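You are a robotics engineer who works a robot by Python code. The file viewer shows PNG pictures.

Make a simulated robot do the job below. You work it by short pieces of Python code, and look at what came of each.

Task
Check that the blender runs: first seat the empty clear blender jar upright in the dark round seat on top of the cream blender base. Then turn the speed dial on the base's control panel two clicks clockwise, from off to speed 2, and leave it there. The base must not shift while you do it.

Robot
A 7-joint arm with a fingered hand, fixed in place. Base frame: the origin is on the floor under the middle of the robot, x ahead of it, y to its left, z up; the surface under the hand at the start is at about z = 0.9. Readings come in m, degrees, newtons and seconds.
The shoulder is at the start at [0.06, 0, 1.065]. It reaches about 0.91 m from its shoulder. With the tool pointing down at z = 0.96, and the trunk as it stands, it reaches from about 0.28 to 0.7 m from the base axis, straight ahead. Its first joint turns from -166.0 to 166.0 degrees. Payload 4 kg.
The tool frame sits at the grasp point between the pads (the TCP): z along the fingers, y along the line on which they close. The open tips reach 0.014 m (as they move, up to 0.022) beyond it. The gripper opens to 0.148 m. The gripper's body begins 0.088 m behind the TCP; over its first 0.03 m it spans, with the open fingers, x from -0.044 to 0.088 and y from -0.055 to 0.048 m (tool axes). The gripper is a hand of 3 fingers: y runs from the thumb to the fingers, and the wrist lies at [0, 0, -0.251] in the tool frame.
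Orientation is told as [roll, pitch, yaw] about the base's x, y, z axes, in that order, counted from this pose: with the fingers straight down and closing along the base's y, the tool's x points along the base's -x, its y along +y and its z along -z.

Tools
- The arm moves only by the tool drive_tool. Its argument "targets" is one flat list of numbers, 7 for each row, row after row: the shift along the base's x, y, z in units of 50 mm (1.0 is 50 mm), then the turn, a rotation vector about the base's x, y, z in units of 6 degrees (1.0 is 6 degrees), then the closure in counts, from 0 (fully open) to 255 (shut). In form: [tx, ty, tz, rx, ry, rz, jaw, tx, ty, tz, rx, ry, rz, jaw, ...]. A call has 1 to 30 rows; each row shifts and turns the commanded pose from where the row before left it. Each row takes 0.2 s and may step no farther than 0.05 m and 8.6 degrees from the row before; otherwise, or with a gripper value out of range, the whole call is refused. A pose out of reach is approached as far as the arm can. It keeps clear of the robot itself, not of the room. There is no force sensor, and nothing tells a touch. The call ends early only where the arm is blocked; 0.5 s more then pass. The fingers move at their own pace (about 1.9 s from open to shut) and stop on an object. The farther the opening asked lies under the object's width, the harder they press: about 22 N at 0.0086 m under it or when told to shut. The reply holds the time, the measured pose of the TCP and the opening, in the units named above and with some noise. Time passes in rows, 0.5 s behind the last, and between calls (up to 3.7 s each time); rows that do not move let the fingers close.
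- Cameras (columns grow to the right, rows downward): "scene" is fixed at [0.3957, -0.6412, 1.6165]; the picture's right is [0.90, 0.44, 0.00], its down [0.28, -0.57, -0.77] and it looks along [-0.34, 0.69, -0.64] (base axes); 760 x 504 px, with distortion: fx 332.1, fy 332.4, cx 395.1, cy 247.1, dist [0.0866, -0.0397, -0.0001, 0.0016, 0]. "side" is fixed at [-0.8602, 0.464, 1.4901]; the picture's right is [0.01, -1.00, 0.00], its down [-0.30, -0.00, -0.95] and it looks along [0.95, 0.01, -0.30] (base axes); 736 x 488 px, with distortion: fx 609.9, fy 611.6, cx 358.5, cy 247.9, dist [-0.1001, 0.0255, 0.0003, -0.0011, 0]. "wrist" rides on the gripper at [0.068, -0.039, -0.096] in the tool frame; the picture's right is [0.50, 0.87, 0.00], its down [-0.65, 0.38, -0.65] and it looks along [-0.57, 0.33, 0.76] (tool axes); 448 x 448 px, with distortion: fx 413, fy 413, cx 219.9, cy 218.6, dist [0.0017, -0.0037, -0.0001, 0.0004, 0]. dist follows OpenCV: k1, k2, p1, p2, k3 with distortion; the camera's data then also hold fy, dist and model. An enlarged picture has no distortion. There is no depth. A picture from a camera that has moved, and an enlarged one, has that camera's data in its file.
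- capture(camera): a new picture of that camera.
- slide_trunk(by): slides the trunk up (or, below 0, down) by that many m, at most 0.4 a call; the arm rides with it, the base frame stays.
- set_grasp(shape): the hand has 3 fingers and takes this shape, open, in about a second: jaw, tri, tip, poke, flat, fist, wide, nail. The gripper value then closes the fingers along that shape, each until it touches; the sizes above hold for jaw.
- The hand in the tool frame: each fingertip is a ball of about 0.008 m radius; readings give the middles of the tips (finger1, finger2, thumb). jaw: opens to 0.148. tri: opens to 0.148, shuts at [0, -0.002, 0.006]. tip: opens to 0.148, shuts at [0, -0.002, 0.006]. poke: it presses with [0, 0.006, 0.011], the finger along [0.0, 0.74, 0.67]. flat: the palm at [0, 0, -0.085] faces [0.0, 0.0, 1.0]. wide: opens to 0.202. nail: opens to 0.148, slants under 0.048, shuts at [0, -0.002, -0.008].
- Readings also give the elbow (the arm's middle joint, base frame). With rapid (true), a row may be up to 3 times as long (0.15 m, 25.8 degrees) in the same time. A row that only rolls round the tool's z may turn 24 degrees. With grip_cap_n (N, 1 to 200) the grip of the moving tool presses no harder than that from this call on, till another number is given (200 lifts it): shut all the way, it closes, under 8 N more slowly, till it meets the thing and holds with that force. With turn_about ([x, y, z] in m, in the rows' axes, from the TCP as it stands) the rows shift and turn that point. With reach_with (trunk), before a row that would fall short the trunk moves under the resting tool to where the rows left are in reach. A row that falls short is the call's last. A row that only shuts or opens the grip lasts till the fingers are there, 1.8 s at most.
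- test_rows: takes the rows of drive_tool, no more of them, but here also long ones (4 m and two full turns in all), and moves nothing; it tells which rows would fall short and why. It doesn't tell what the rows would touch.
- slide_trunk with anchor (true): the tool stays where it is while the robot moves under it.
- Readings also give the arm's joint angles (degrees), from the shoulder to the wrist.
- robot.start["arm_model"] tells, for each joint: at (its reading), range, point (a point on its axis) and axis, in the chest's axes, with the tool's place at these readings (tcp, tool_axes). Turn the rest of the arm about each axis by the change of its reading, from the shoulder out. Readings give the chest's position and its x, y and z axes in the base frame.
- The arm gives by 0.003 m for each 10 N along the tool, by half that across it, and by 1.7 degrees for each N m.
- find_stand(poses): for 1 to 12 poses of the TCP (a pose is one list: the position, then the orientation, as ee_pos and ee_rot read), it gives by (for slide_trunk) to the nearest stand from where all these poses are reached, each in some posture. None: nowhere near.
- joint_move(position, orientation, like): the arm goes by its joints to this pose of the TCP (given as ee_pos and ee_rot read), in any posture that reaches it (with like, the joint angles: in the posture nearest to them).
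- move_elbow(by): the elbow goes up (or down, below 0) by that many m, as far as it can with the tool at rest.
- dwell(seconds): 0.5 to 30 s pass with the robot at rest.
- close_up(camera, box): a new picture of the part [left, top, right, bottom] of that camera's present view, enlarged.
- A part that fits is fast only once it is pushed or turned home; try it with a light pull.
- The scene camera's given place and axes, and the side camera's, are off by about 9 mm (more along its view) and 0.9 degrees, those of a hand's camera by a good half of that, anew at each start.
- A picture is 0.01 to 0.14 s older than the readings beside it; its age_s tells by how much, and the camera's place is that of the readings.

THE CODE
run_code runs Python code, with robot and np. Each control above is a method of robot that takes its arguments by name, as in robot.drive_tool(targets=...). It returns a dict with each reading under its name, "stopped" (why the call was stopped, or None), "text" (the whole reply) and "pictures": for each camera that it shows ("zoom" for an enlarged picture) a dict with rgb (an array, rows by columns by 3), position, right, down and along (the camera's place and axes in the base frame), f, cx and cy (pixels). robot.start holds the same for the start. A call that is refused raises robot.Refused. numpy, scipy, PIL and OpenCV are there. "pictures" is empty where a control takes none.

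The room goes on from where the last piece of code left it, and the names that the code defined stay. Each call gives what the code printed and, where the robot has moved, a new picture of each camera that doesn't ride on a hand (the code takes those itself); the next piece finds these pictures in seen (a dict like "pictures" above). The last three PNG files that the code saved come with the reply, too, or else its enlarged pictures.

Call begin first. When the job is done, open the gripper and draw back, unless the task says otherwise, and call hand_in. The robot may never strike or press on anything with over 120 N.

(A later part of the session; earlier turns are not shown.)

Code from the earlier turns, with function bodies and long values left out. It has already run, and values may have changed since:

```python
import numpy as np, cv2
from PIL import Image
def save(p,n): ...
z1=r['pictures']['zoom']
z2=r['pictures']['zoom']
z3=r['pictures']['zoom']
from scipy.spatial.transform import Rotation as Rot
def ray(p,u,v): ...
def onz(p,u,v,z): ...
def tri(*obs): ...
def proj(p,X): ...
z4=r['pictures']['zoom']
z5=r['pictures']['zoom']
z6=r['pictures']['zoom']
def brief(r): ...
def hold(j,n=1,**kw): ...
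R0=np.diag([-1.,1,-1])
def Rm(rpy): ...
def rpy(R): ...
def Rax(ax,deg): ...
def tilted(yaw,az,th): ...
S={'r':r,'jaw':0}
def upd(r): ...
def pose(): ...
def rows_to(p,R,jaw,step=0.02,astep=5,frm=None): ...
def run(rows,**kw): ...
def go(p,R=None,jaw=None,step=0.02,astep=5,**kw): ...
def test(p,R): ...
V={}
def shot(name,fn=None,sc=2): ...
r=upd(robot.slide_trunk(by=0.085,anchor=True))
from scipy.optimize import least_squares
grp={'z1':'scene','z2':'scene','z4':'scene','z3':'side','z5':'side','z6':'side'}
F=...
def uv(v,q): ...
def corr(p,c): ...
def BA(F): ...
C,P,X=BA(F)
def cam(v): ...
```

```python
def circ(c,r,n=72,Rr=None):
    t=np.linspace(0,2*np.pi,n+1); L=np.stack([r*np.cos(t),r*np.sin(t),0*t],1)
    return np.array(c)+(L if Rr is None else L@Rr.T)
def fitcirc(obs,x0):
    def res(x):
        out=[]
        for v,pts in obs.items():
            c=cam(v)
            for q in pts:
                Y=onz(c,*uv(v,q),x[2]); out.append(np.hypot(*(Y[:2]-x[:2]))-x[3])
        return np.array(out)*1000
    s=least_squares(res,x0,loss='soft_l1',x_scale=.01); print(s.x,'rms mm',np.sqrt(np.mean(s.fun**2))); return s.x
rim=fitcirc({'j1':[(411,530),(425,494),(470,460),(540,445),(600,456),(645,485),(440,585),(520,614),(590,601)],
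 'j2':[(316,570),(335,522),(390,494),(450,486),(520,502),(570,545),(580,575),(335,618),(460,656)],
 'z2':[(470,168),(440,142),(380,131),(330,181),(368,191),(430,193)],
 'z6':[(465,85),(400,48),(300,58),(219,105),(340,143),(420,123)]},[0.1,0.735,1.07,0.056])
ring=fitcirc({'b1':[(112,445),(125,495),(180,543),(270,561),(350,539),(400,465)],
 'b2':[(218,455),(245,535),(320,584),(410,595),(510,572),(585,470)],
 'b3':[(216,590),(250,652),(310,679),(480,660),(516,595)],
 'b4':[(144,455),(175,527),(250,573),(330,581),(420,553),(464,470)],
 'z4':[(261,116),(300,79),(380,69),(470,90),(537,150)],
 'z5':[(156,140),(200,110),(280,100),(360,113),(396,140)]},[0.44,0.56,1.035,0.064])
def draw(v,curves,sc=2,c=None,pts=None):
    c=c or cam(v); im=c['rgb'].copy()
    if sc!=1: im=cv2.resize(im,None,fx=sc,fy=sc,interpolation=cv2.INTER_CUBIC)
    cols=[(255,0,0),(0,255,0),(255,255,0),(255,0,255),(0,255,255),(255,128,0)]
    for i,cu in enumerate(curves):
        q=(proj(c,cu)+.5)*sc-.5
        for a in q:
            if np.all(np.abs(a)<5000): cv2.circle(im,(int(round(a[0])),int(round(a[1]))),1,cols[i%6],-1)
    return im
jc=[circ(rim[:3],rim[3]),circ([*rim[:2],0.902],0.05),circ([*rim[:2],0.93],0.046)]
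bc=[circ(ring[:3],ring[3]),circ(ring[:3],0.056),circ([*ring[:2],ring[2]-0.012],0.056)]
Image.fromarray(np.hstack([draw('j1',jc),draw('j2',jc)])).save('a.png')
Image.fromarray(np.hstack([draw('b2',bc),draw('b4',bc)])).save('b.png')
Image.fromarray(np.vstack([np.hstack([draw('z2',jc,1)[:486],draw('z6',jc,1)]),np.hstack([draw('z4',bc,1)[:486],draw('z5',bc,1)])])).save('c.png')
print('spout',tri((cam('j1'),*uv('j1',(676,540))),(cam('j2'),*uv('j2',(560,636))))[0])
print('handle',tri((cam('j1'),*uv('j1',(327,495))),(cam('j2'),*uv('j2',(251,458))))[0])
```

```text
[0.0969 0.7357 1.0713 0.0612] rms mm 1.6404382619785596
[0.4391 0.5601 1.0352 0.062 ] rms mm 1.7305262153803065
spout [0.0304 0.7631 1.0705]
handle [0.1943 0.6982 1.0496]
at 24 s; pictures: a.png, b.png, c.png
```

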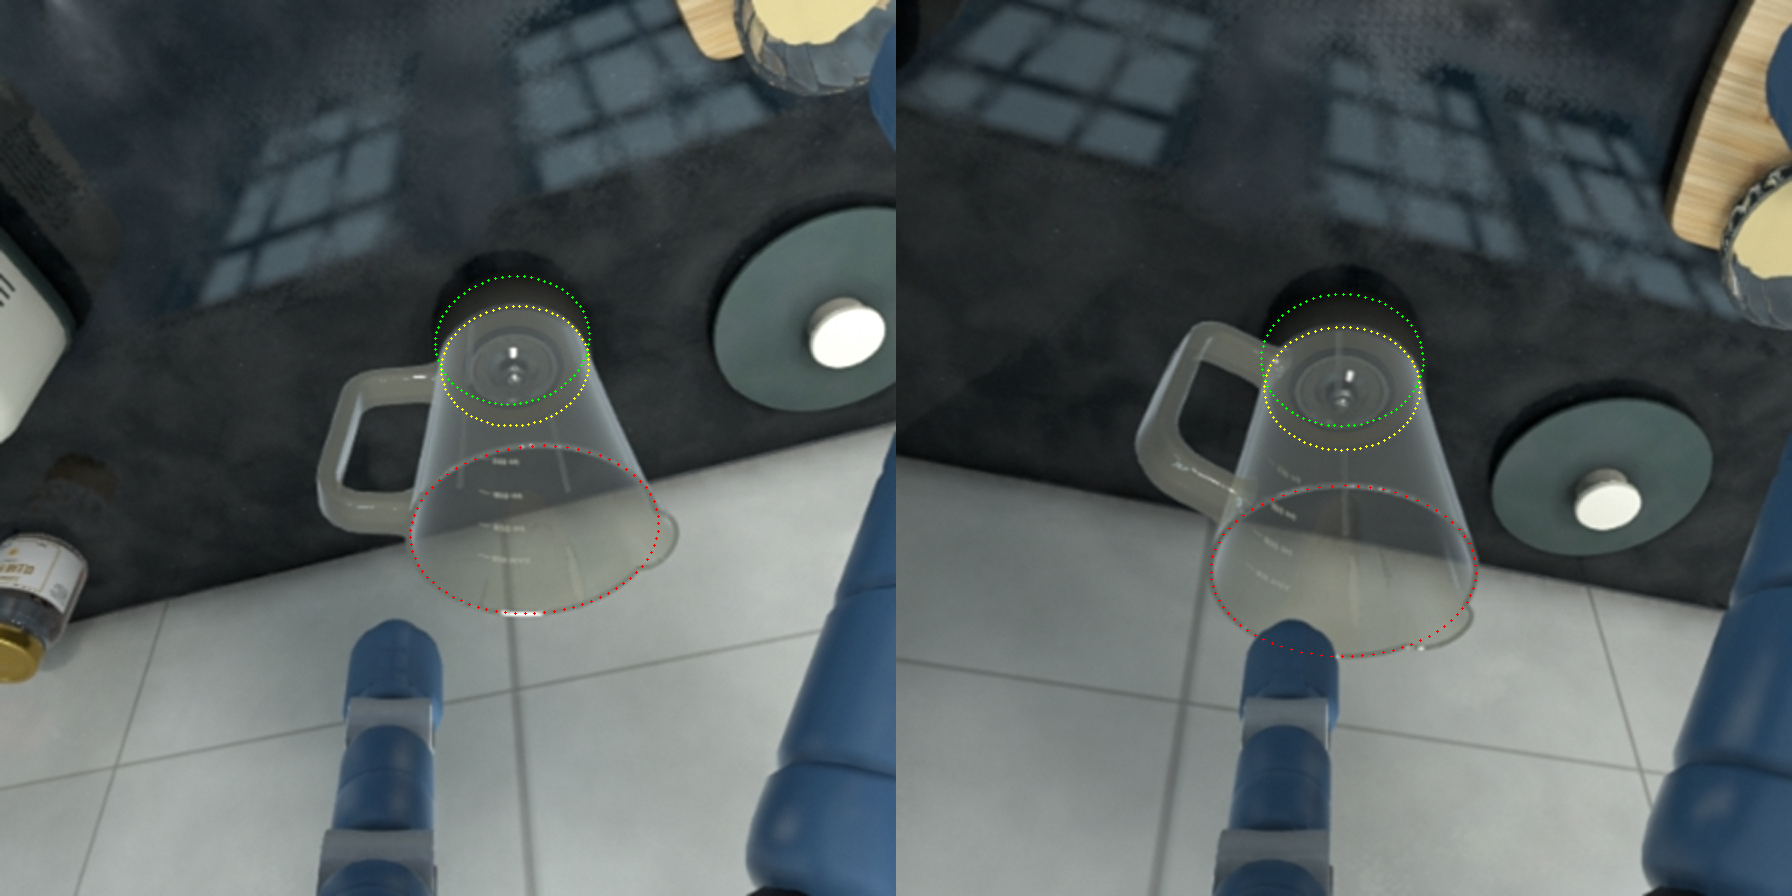

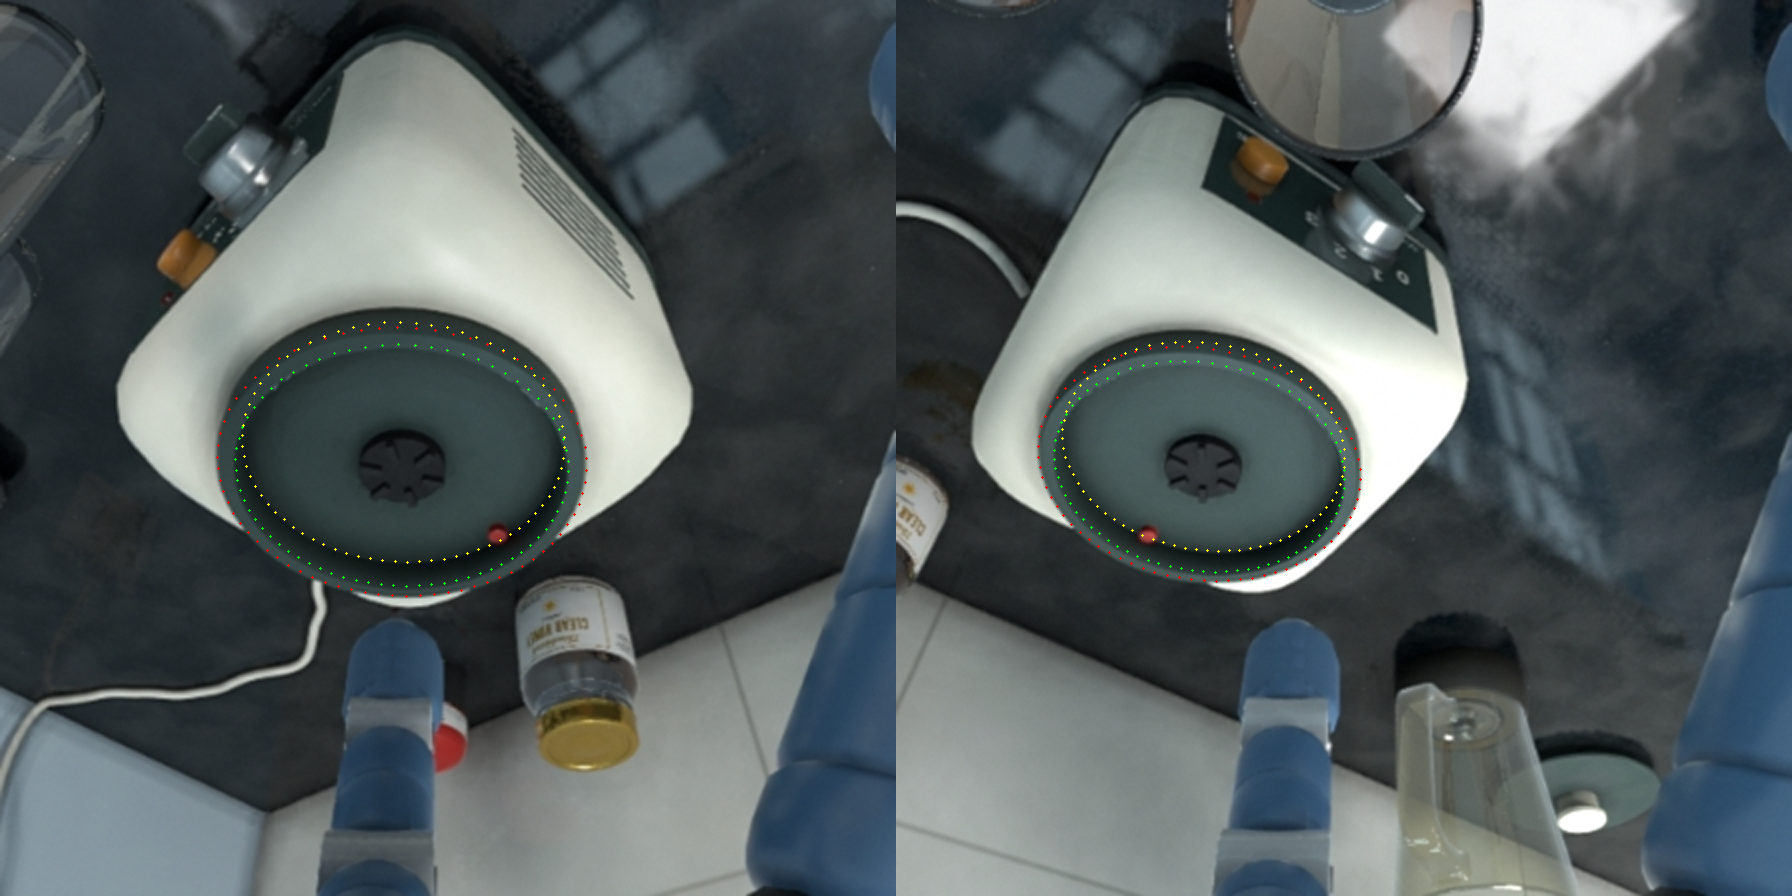

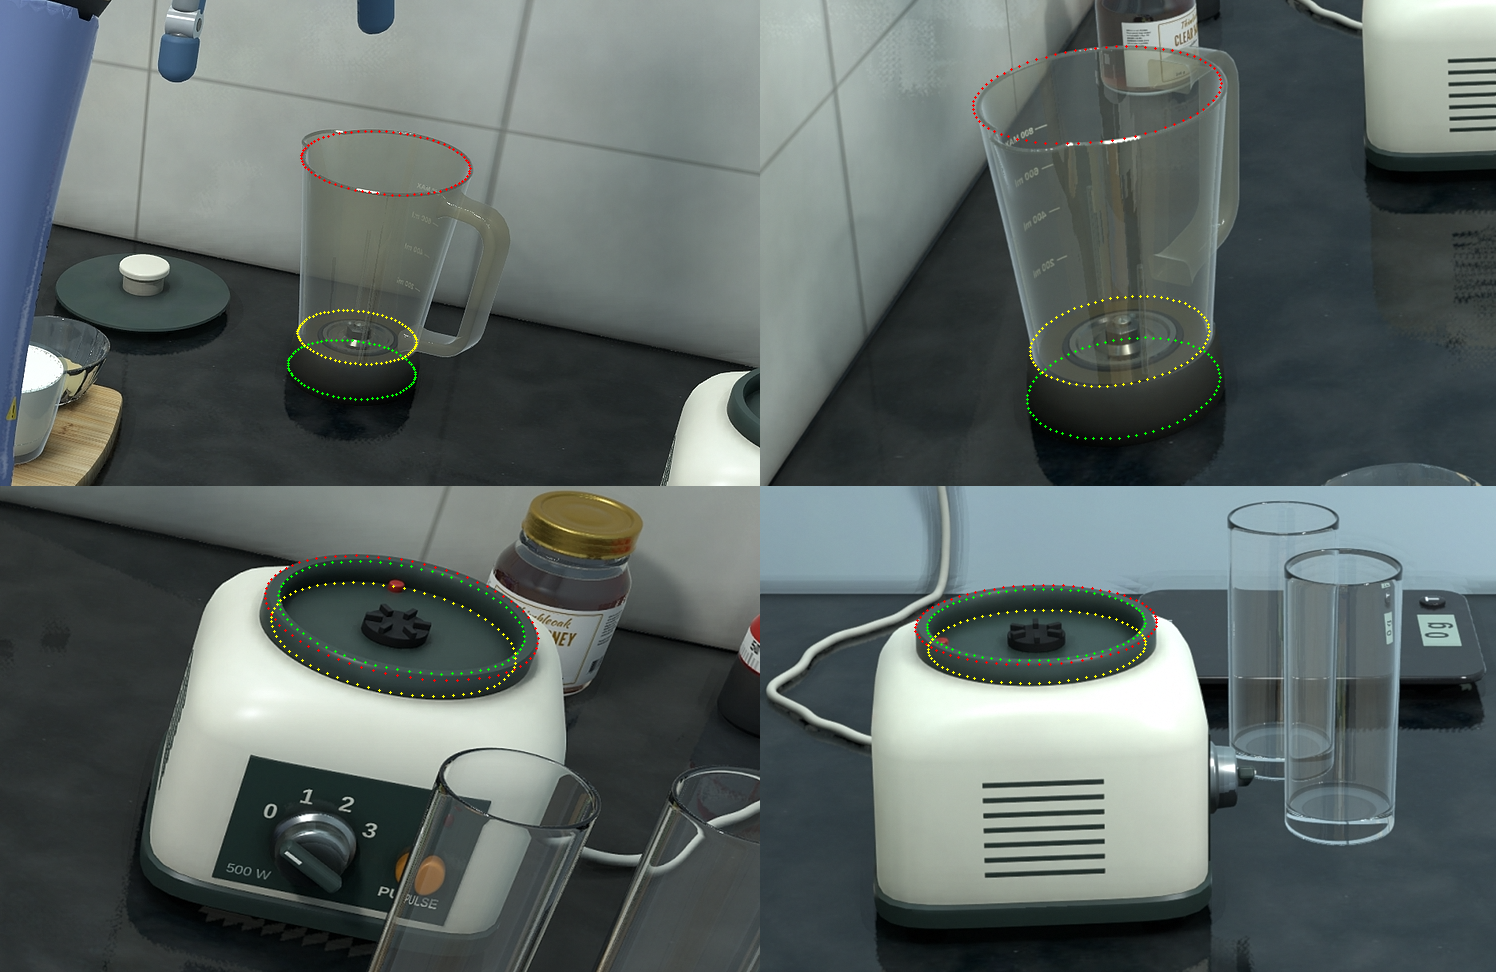

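```python
JC=np.array([0.0969,0.7357]); ZR=1.071; ZT=0.900
SC=np.array([0.4391,0.5600]); ZS=1.023
def fingerpts(rho,k):
    a=np.radians([30,150,-90][k]); u=np.array([np.cos(a),np.sin(a),0])
    rr=[0.047,0.065,0.082]
    mid=np.interp(rho,rr,[0.0645,0.0695,0.066]); dj=np.interp(rho,rr,[0.052,0.066,0.0785])
    K=np.array([[rho,0.006],[dj,-0.012],[mid,-0.045],[0.035,-0.086]])
    L=np.vstack([np.linspace(K[i],K[i+1],12) for i in range(3)])
    return L[:,:1]*u+L[:,1:]*np.array([0,0,1.])
def jardist(Pw):
    r=np.hypot(*(Pw[:,:2]-JC).T); z=Pw[:,2]
    A=np.array([0.0625,ZR]);B=np.array([0.047,0.93]); Q=np.stack([r,z],1)
    t=np.clip((Q-A)@(B-A)/np.sum((B-A)**2),0,1); D=Q-(A+t[:,None]*(B-A))
    return np.linalg.norm(D,axis=1)*np.where((D[:,0]<0)&(t>0),-1,1)-0.009
def clear(p,R,rho): 
    return [jardist(p+fingerpts(rho,k)@R.T) for k in range(3)]
def solvegrasp(R,zc=-0.008):
    def res(x):
        d=clear(x[:3],R,x[3]); 
        a=np.arctan2(*(x[:3]+R@fingerpts(x[3],1)[0]-np.r_[JC,0])[1::-1]); rp=np.r_[JC+0.0625*np.array([np.cos(a),np.sin(a)]),ZR]
        return [1000*di.min() for di in d]+[1000*((R.T@(rp-x[:3]))[2]-zc)]
    s=least_squares(res,[*JC,1.045,0.072],x_scale=.01,diff_step=1e-4); return s.x
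for th in (20,22,24):
    R=tilted(39,80,th); x=solvegrasp(R); p=x[:3]
    print(th,x,'wrist dist',np.linalg.norm(p-0.251*R[:,2]-[0.06,0,1.15]))
    for k,d in enumerate(clear(p,R,x[3])):
        i=d.argmin(); q=p+R@fingerpts(x[3],k)[i]; print('  f',k,'toolz',fingerpts(x[3],k)[i][2].round(3),'depth',(ZR-q[2]).round(3),'az',np.degrees(np.arctan2(*(q[:2]-JC)[::-1])).round(0),'mid clr',d[23].round(4))
    print('  open clearance on approach',[round(min(d.min() for d in clear(p-s*R[:,2],R,0.082)),4) for s in (0,.01,.02,.03,.04,.06,.08)])
    for dyaw in (-25,):
        Rz=Rax([0,0,1],dyaw)
        for dz in (0,0.025):
            p2=np.r_[SC,ZS+dz]+Rz@(p-np.r_[JC,ZT]); R2=Rz@R
            print('  seat',dz,p2,'wrist dist',np.linalg.norm(p2-0.251*R2[:,2]-[0.06,0,1.15]))
```

```text
20 [0.0975 0.7399 1.0417 0.0752] wrist dist 0.6680109309751495
  f 0 toolz -0.039 depth 0.0 az -165.0 mid clr 0.0013
  f 1 toolz -0.009 depth -0.004 az 69.0 mid clr 0.0279
  f 2 toolz -0.049 depth -0.002 az -57.0 mid clr 0.0019
  open clearance on approach [np.float64(-0.0011), np.float64(0.003), np.float64(0.0066), np.float64(0.0101), np.float64(0.0122), np.float64(0.0182), np.float64(0.0298)]
  seat 0 [0.4415 0.5635 1.1647] wrist dist 0.645265274017021
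  seat 0.025 [0.4415 0.5635 1.1897] wrist dist 0.6553769332321463
22 [0.0968 0.7368 1.038  0.0809] wrist dist 0.6557822404740113
  f 0 toolz -0.049 depth -0.004 az -159.0 mid clr 0.0009
  f 1 toolz -0.01 depth -0.005 az 68.0 mid clr 0.0279
  f 2 toolz -0.056 depth -0.005 az -62.0 mid clr 0.0041
  open clearance on approach [np.float64(-0.0002), np.float64(0.0027), np.float64(0.005), np.float64(0.0112), np.float64(0.0141), np.float64(0.0188), np.float64(0.0299)]
  seat 0 [0.4395 0.5611 1.161 ] wrist dist 0.6322342383912918
  seat 0.025 [0.4395 0.5611 1.186 ] wrist dist 0.642287649640421
24 [     0.0962      0.7362      1.0358 408009.4313] wrist dist 0.646285750102985
  f 0 toolz -0.052 depth -0.005 az -156.0 mid clr 0.0023
  f 1 toolz -0.012 depth -0.007 az 68.0 mid clr 0.0287
  f 2 toolz -0.056 depth -0.001 az -63.0 mid clr 0.0052
  open clearance on approach [np.float64(-0.0009), np.float64(0.001), np.float64(0.0037), np.float64(0.0108), np.float64(0.0155), np.float64(0.0195), np.float64(0.0297)]
  seat 0 [0.4387 0.5608 1.1588] wrist dist 0.6219654507584335
  seat 0.025 [0.4387 0.5608 1.1838] wrist dist 0.6319586239964898
at 24 s; pictures: none, as the robot has not moved
```

```python
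go([0.30,0.42,1.22],Rm([0,0,45]))
go([0.10,0.45,1.22],Rm([0,0,0]))
def zoom(camname,P3,half=0.1):
    p=corr(robot.start['pictures'][camname],C[camname]); q=proj(p,P3)[0]; h=half*p['f']/((np.array(P3)-p['position'])@p['along'])
    H,W=p['rgb'].shape[:2]
    box=[int(max(0,q[0]-h*1.3)),int(max(0,q[1]-h)),int(min(W,q[0]+h*1.3)),int(min(H,q[1]+h))]
    z=robot.close_up(camera=camname,box=box)['pictures']['zoom']; return corr(z,C[camname])
ims=[]
def handov(c):
    p,R=pose(); ft=np.array(S['r']['fingertips']); 
    grid=np.array([[0,-rr,zz] for rr in np.arange(0,0.111,0.01) for zz in np.arange(-0.09,0.021,0.01)])
    return draw(None,[p+ft@R.T,p+grid@R.T],1,c)
r=upd(hold(30,2)); print(r['finger_gap'],r['fingertips']); c=zoom('side',pose()[0]+[0,-0.03,0.04],0.08); ims.append(handov(c)[:,150:620])
r=upd(robot.set_grasp(shape='wide')); print(r['finger_gap'],r['fingertips'])
for j in (0,50,90,110):
    r=upd(hold(j,2)); print(j,r['finger_gap'],r['fingertips'])
    c=zoom('side',pose()[0]+[0,-0.03,0.04],0.08); ims.append(handov(c)[:,150:620])
Image.fromarray(np.hstack(ims[:3])).save('a.png');Image.fromarray(np.hstack(ims[3:])).save('b.png')
r=upd(hold(0,2))
```

```text
at [0.3013 0.4212 1.2196] [-0.2, -0.2, 44.7] err [ 1.3  1.2 -0.4] 0.41 gap 0.1463 q [-56.7, 22.0, 5.3, 70.6, -2.2, 87.3, -73.0] chest 1.1505
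at [0.1    0.4491 1.2196] [0.0, -0.2, 0.4] err [ 0.  -0.9 -0.4] 0.45 gap 0.1463 q [-80.9, 15.6, 5.4, 79.7, -1.6, 84.7, -4.2] chest 1.1492
0.1271 [[0.0609, 0.0353, 0.0069], [-0.0603, 0.036, 0.0071], [0.0002, -0.0728, 0.0065]]
0.2007 [[0.0944, 0.0541, -0.0107], [-0.0945, 0.0547, -0.0113], [0.0005, -0.1075, -0.0126]]
0 0.1998 [[0.0932, 0.0542, -0.0115], [-0.0945, 0.0547, -0.0113], [0.0, -0.1094, -0.014]]
50 0.1613 [[0.0762, 0.0446, 0.0027], [-0.0772, 0.0436, 0.0014], [0.0002, -0.0897, 0.0022]]
90 0.129 [[0.0631, 0.0362, 0.0052], [-0.063, 0.0351, 0.006], [0.0004, -0.0727, 0.0065]]
110 0.1148 [[0.0568, 0.033, 0.0053], [-0.0557, 0.0315, 0.0056], [0.0, -0.0661, 0.0062]]
at 38 s; pictures: scene, side, a.png, b.png
```

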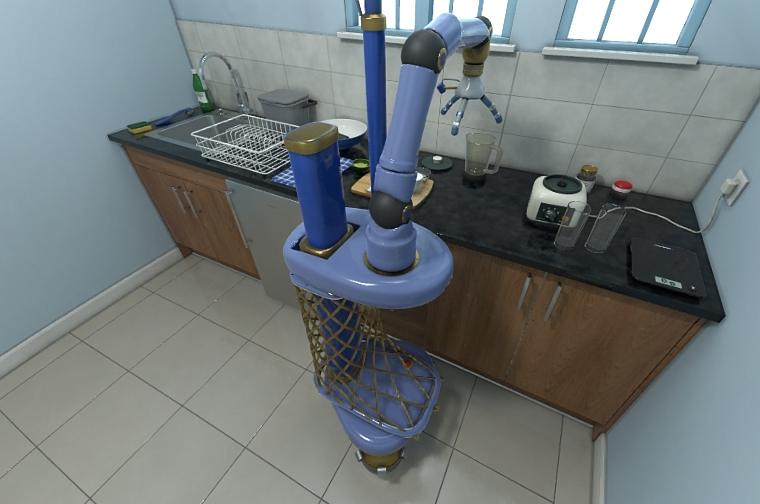

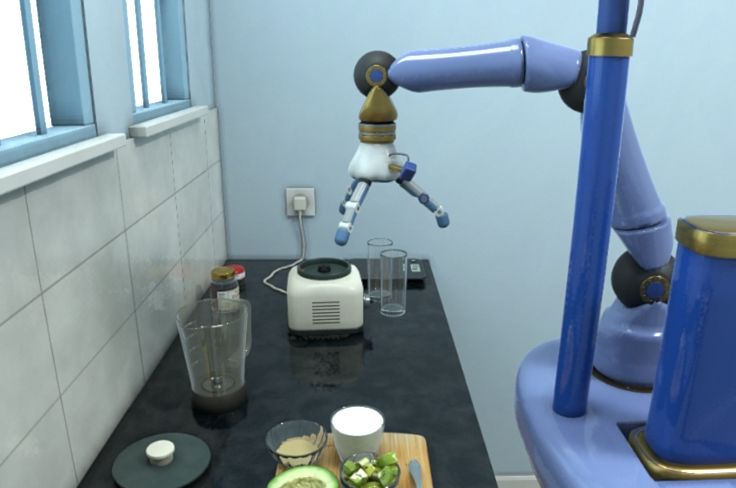

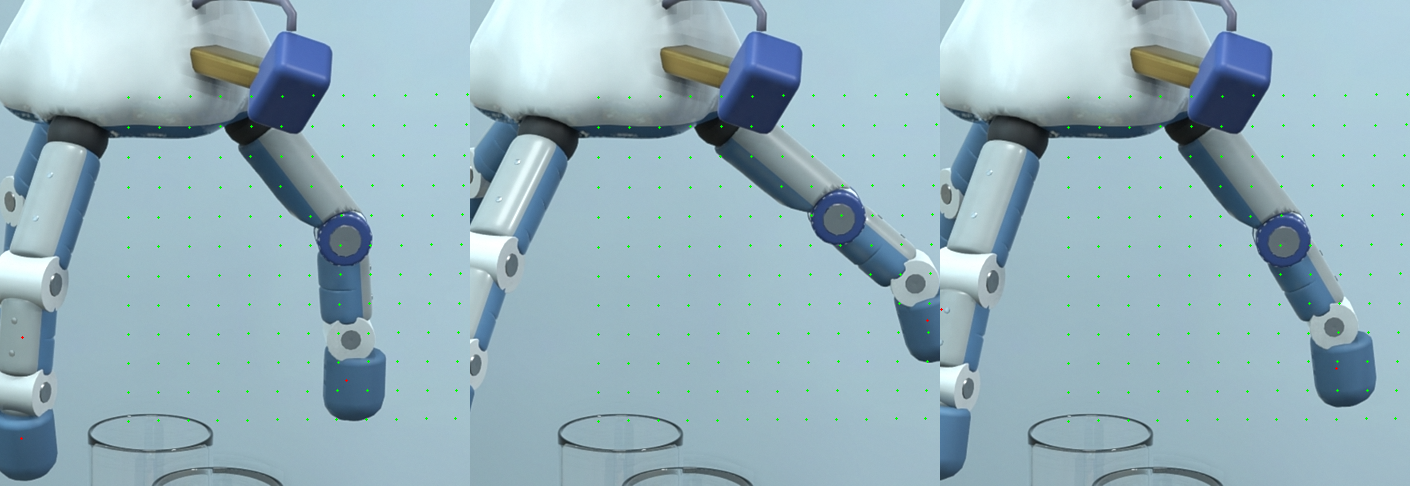

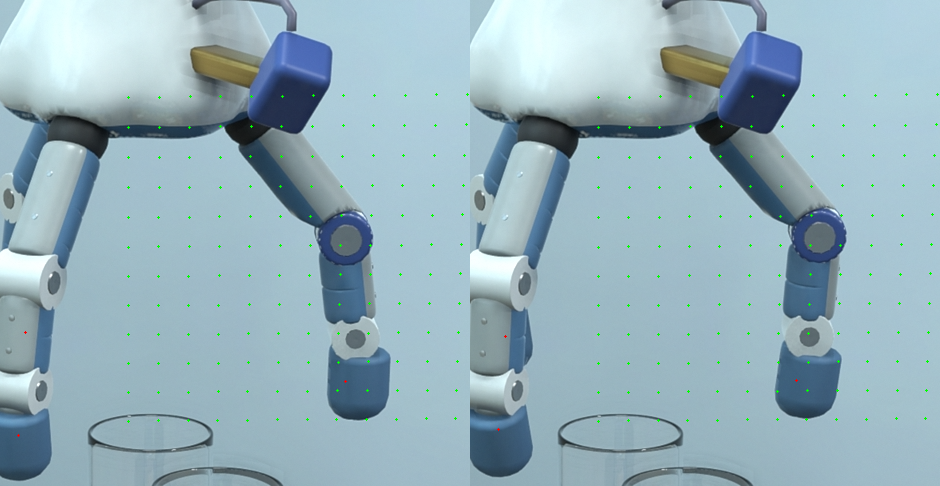

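```python
def fingerpts(rho,k):
    a=np.radians([30,150,-90][k]); u=np.array([np.cos(a),np.sin(a),0])
    rr=[0.047,0.065,0.073,0.090]
    mid=np.interp(rho,rr,[0.0645,0.0695,0.0695,0.0685]); dj=np.interp(rho,rr,[0.052,0.066,0.072,0.0865]); dz=np.interp(rho,[0.082,0.09],[0,-0.004])
    K=np.array([[rho,0.006+dz],[dj,-0.012+dz],[mid,-0.046],[0.035,-0.086]])
    L=np.vstack([np.linspace(K[i],K[i+1],12) for i in range(3)])
    return L[:,:1]*u+L[:,1:]*np.array([0,0,1.])
def touch(p,R,k):
    for rho in np.arange(0.089,0.05,-0.0005):
        d=jardist(p+fingerpts(rho,k)@R.T)
        if d.min()<=0:
            i=d.argmin(); q=p+R@fingerpts(rho,k)[i]; tip=p+R@fingerpts(rho,k)[0]
            return f"rho{rho:.4f} tz{fingerpts(rho,k)[i][2]:+.3f} tipdepth{ZR-tip[2]:.3f} az{np.degrees(np.arctan2(*(q[:2]-JC)[::-1])):.0f} kn{1000*d[21:].min():.1f} tip{1000*d[0]:.1f}"
for yaw,az,th in((39,82,23),(34,86,23)):
    R=tilted(yaw,az,th); u=np.array([np.cos(np.radians(az)),np.sin(np.radians(az))])
    for z in (1.038,1.042):
        for off in (0.003,0.0,-0.003,-0.006):
            p=np.r_[JC+off*u,z]
            print(yaw,z,off,'|',' | '.join(str(touch(p,R,k)) for k in range(3)), round(np.linalg.norm(p-0.251*R[:,2]-[0.06,0,1.15]),4))
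```

```text
39 1.038 0.003 | rho0.0680 tz+0.001 tipdepth0.046 az-175 kn1.9 tip-0.2 | rho0.0780 tz-0.009 tipdepth0.009 az68 kn22.9 tip6.7 | rho0.0710 tz+0.006 tipdepth0.057 az-45 kn1.0 tip-0.2 0.6529
39 1.038 0.0 | rho0.0675 tz+0.006 tipdepth0.046 az-174 kn3.2 tip-0.0 | rho0.0805 tz-0.007 tipdepth0.008 az67 kn23.9 tip6.0 | rho0.0690 tz+0.006 tipdepth0.057 az-47 kn3.3 tip-0.3 0.65
39 1.038 -0.003 | rho0.0665 tz+0.006 tipdepth0.046 az-172 kn4.6 tip-0.2 | rho0.0835 tz-0.006 tipdepth0.006 az67 kn25.1 tip5.4 | rho0.0670 tz+0.006 tipdepth0.056 az-49 kn5.6 tip-0.3 0.6471
39 1.038 -0.006 | rho0.0655 tz+0.006 tipdepth0.046 az-169 kn6.0 tip-0.3 | rho0.0860 tz-0.006 tipdepth0.004 az66 kn26.6 tip4.1 | rho0.0650 tz+0.006 tipdepth0.056 az-51 kn7.8 tip-0.3 0.6441
39 1.042 0.003 | rho0.0685 tz-0.002 tipdepth0.042 az-174 kn1.8 tip-0.1 | rho0.0755 tz-0.005 tipdepth0.006 az68 kn26.7 tip4.1 | rho0.0715 tz+0.006 tipdepth0.054 az-45 kn2.7 tip-0.1 0.6537
39 1.042 0.0 | rho0.0675 tz+0.006 tipdepth0.042 az-174 kn3.0 tip-0.4 | rho0.0785 tz-0.004 tipdepth0.005 az68 kn27.6 tip3.8 | rho0.0695 tz+0.006 tipdepth0.053 az-47 kn4.9 tip-0.2 0.6507
39 1.042 -0.003 | rho0.0670 tz+0.006 tipdepth0.042 az-172 kn4.3 tip-0.2 | rho0.0815 tz-0.004 tipdepth0.003 az67 kn28.6 tip3.5 | rho0.0675 tz+0.006 tipdepth0.053 az-49 kn7.1 tip-0.3 0.6478
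39 1.042 -0.006 | rho0.0660 tz+0.006 tipdepth0.042 az-169 kn5.7 tip-0.3 | rho0.0840 tz-0.002 tipdepth0.002 az67 kn30.0 tip2.4 | rho0.0655 tz+0.006 tipdepth0.052 az-51 kn9.3 tip-0.3 0.6449
34 1.038 0.003 | rho0.0685 tz-0.018 tipdepth0.042 az-173 kn0.4 tip1.0 | rho0.0780 tz-0.010 tipdepth0.010 az62 kn21.3 tip7.2 | rho0.0720 tz+0.006 tipdepth0.061 az-51 kn1.1 tip-0.4 0.6525
34 1.038 0.0 | rho0.0675 tz-0.012 tipdepth0.042 az-173 kn1.3 tip0.2 | rho0.0805 tz-0.009 tipdepth0.009 az61 kn22.1 tip6.6 | rho0.0700 tz+0.006 tipdepth0.060 az-52 kn3.5 tip-0.1 0.6496
34 1.038 -0.003 | rho0.0670 tz-0.002 tipdepth0.042 az-173 kn2.2 tip0.1 | rho0.0835 tz-0.008 tipdepth0.008 az60 kn23.2 tip6.2 | rho0.0675 tz+0.006 tipdepth0.059 az-54 kn5.9 tip-0.3 0.6466
34 1.038 -0.006 | rho0.0660 tz+0.006 tipdepth0.042 az-174 kn3.3 tip-0.5 | rho0.0860 tz-0.007 tipdepth0.006 az59 kn24.4 tip5.1 | rho0.0650 tz+0.006 tipdepth0.059 az-56 kn8.5 tip-0.4 0.6437
34 1.042 0.003 | rho0.0695 tz-0.031 tipdepth0.038 az-169 kn1.3 tip1.6 | rho0.0760 tz-0.005 tipdepth0.007 az63 kn25.1 tip4.9 | rho0.0725 tz+0.006 tipdepth0.057 az-51 kn2.5 tip-0.3 0.6533
34 1.042 0.0 | rho0.0680 tz-0.012 tipdepth0.038 az-173 kn2.0 tip0.3 | rho0.0785 tz-0.005 tipdepth0.006 az62 kn25.9 tip4.4 | rho0.0705 tz+0.006 tipdepth0.056 az-52 kn4.9 tip-0.1 0.6503
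34 1.042 -0.003 | rho0.0675 tz-0.005 tipdepth0.038 az-172 kn3.0 tip0.1 | rho0.0815 tz-0.004 tipdepth0.005 az61 kn26.7 tip4.3 | rho0.0680 tz+0.006 tipdepth0.055 az-54 kn7.4 tip-0.3 0.6474
34 1.042 -0.006 | rho0.0665 tz+0.006 tipdepth0.038 az-174 kn4.0 tip-0.4 | rho0.0835 tz-0.003 tipdepth0.004 az60 kn27.8 tip3.1 | rho0.0655 tz+0.006 tipdepth0.055 az-56 kn9.9 tip-0.4 0.6444
at 38 s; pictures: none, as the robot has not moved
```

```python
RG=tilted(38,84,22.5); PG=np.array([0.0971,0.7377,1.037])
S['jaw']=50
test(PG-0.12*RG[:,2]+[0,0,0.02],RG)
go([0.09,0.58,1.21],tilted(38,84,12))
go(PG-0.12*RG[:,2]+[0,0,0.01],RG); shot('j3')
go(PG-0.07*RG[:,2],RG,step=0.01); shot('j4')
def tips(): p,R=pose(); return p+np.array(S['r']['fingertips'])@R.T
def ball(c,cm,r=0.008):
    t=np.linspace(0,2*np.pi,20); return c+r*(np.cos(t)[:,None]*cm['right']+np.sin(t)[:,None]*cm['down'])
def ov(c,curves,sc=1): return draw(None,curves+[np.vstack([ball(t,c) for t in tips()])],sc,c)
Image.fromarray(np.hstack([draw('j3',jc),ov(cam('j4'),jc,2)])).save('a.png')
cs=zoom('side',[0.097,0.72,1.09],0.12); cc=zoom('scene',[0.097,0.72,1.09],0.12)
Image.fromarray(ov(cs,jc,2)).save('b.png');Image.fromarray(ov(cc,jc,2)).save('c.png')
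```

```text
every row is in reach
fingertips at the last pose, as now bent (base frame): [[-0.018, 0.675, 1.17], [0.132, 0.782, 1.218], [0.159, 0.608, 1.15]]
at [0.0903 0.5806 1.21  ] [8.6, -8.0, 37.3] err [0.3 0.6 0. ] 0.33 gap 0.1625 q [-80.4, 31.9, 12.6, 58.3, -8.0, 78.7, -36.8] chest 1.1492
at [0.092  0.6923 1.1586] [16.7, -15.2, 35.7] err [-0.2998  0.2704  0.7345] 0.24 gap 0.1626 q [-84.6, 48.2, 8.6, 40.9, -8.7, 68.9, -37.3] chest 1.1493
at [0.0945 0.7097 1.1014] [16.6, -15.8, 35.7] err [ 0.2001 -1.3589 -0.2716] 0.39 gap 0.1626 q [-84.8, 52.6, 8.3, 42.8, -9.6, 62.4, -36.8] chest 1.1493
at 44 s; pictures: scene, side, a.png, b.png, c.png
```

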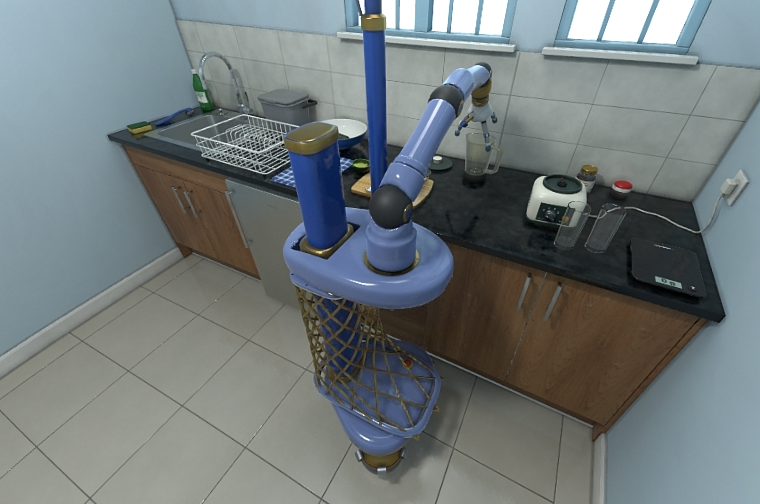

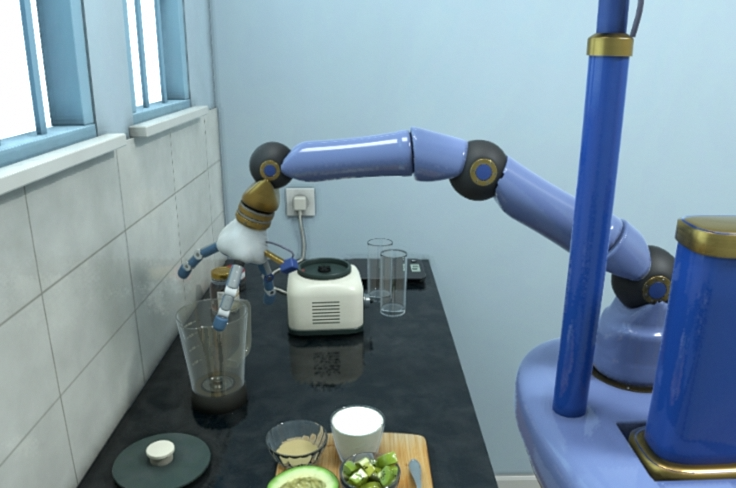

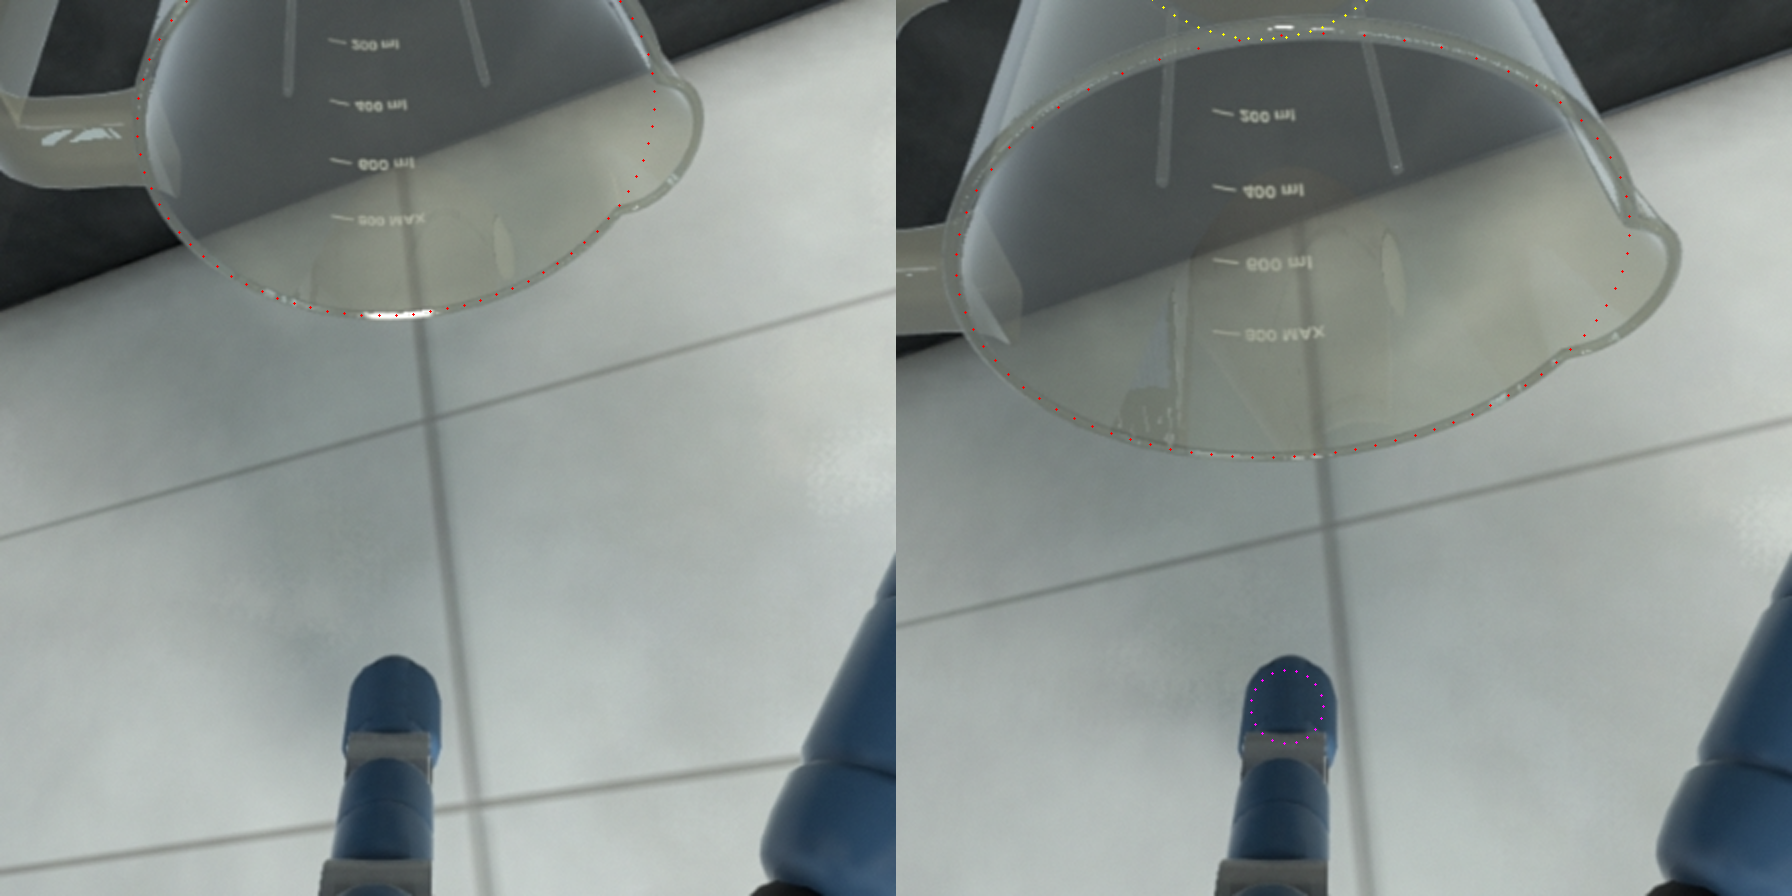

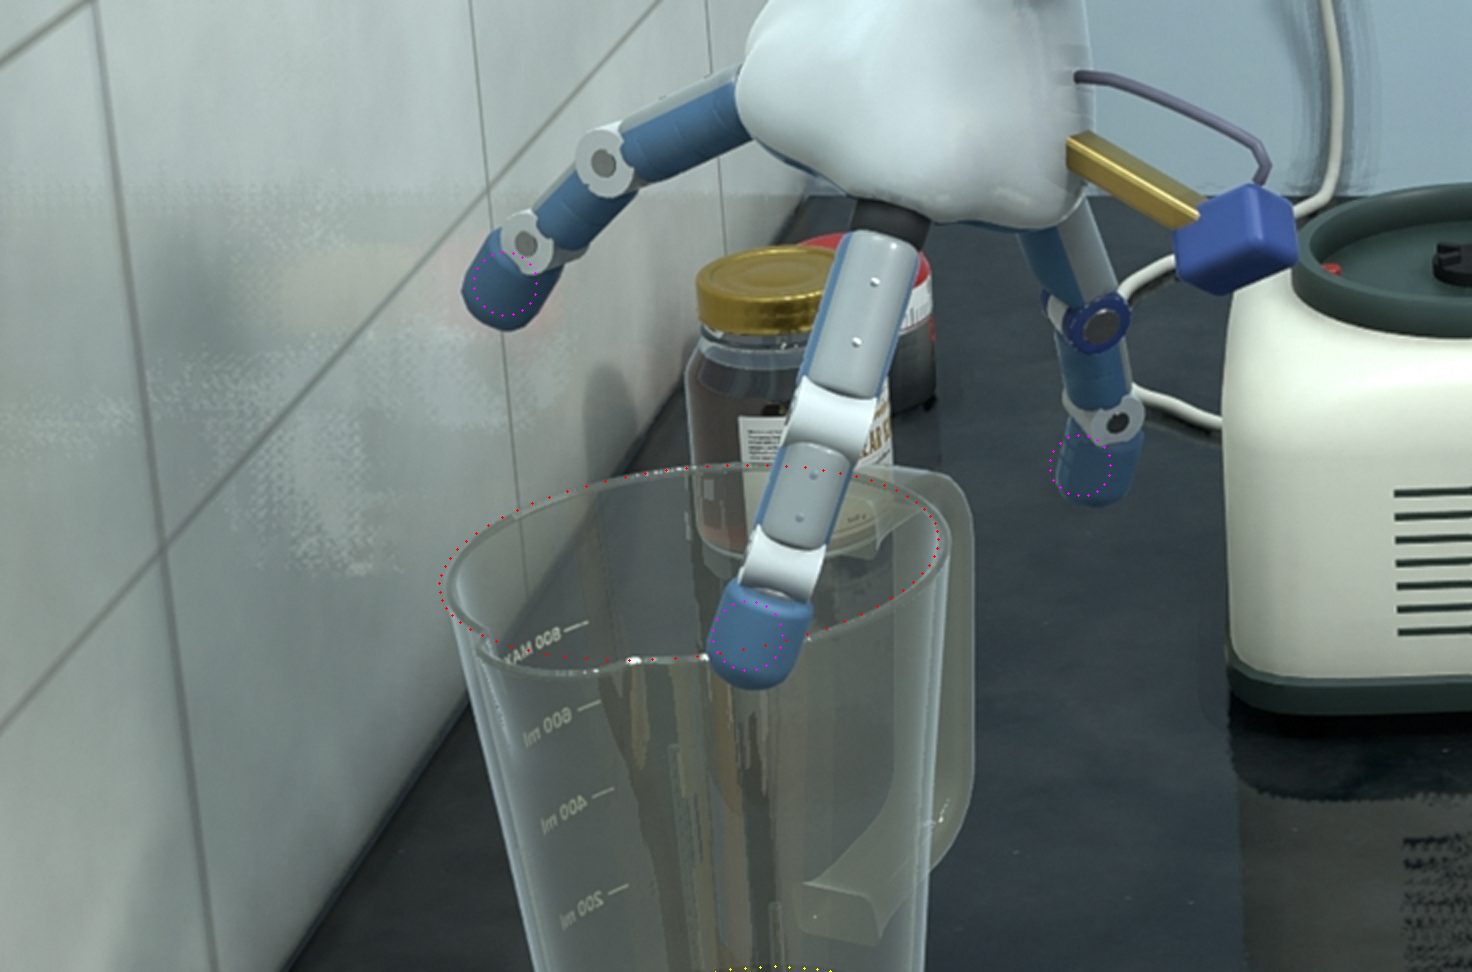

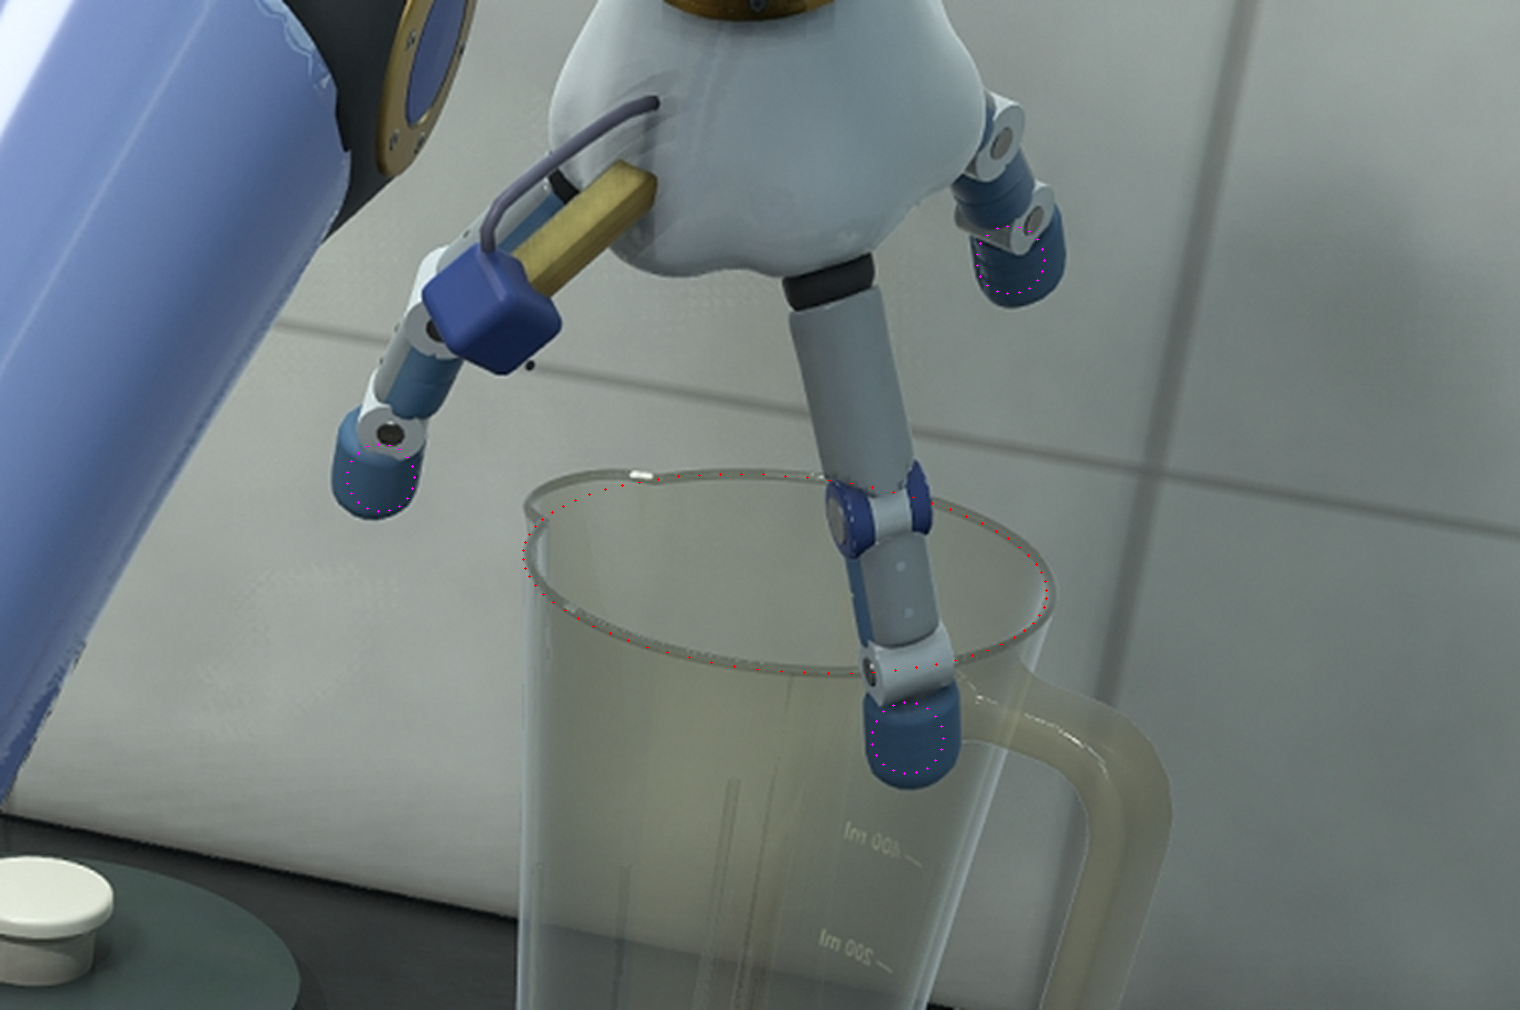

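```python
PG=np.array([0.0965,0.7362,1.037])
go(PG-0.025*RG[:,2],RG,step=0.008)
go(PG,RG,step=0.005); shot('j5')
def look(P3,curves,half=0.12,wn=None):
    global cs,cc
    cs=zoom('side',P3,half); cc=zoom('scene',P3,half)
    Image.fromarray(ov(cs,curves,2)).save('b.png');Image.fromarray(ov(cc,curves,2)).save('c.png')
    if wn: Image.fromarray(ov(cam(wn),curves,2)).save('a.png')
look([0.097,0.73,1.02],jc,0.13,'j5')
```

```text
at [0.0953 0.7276 1.0597] [16.6, -15.1, 35.7] err [-0.2     0.9147 -0.397 ] 0.32 gap 0.1626 q [-85.0, 59.2, 8.4, 37.4, -9.7, 61.5, -37.1] chest 1.1493
at [0.0965 0.7365 1.0369] [16.5, -15.6, 35.8] err [ 0.   0.3 -0.1] 0.21 gap 0.1626 q [-85.3, 62.6, 8.2, 34.7, -10.1, 60.6, -37.2] chest 1.1493
at 47 s; pictures: scene, side, b.png, c.png, a.png
```

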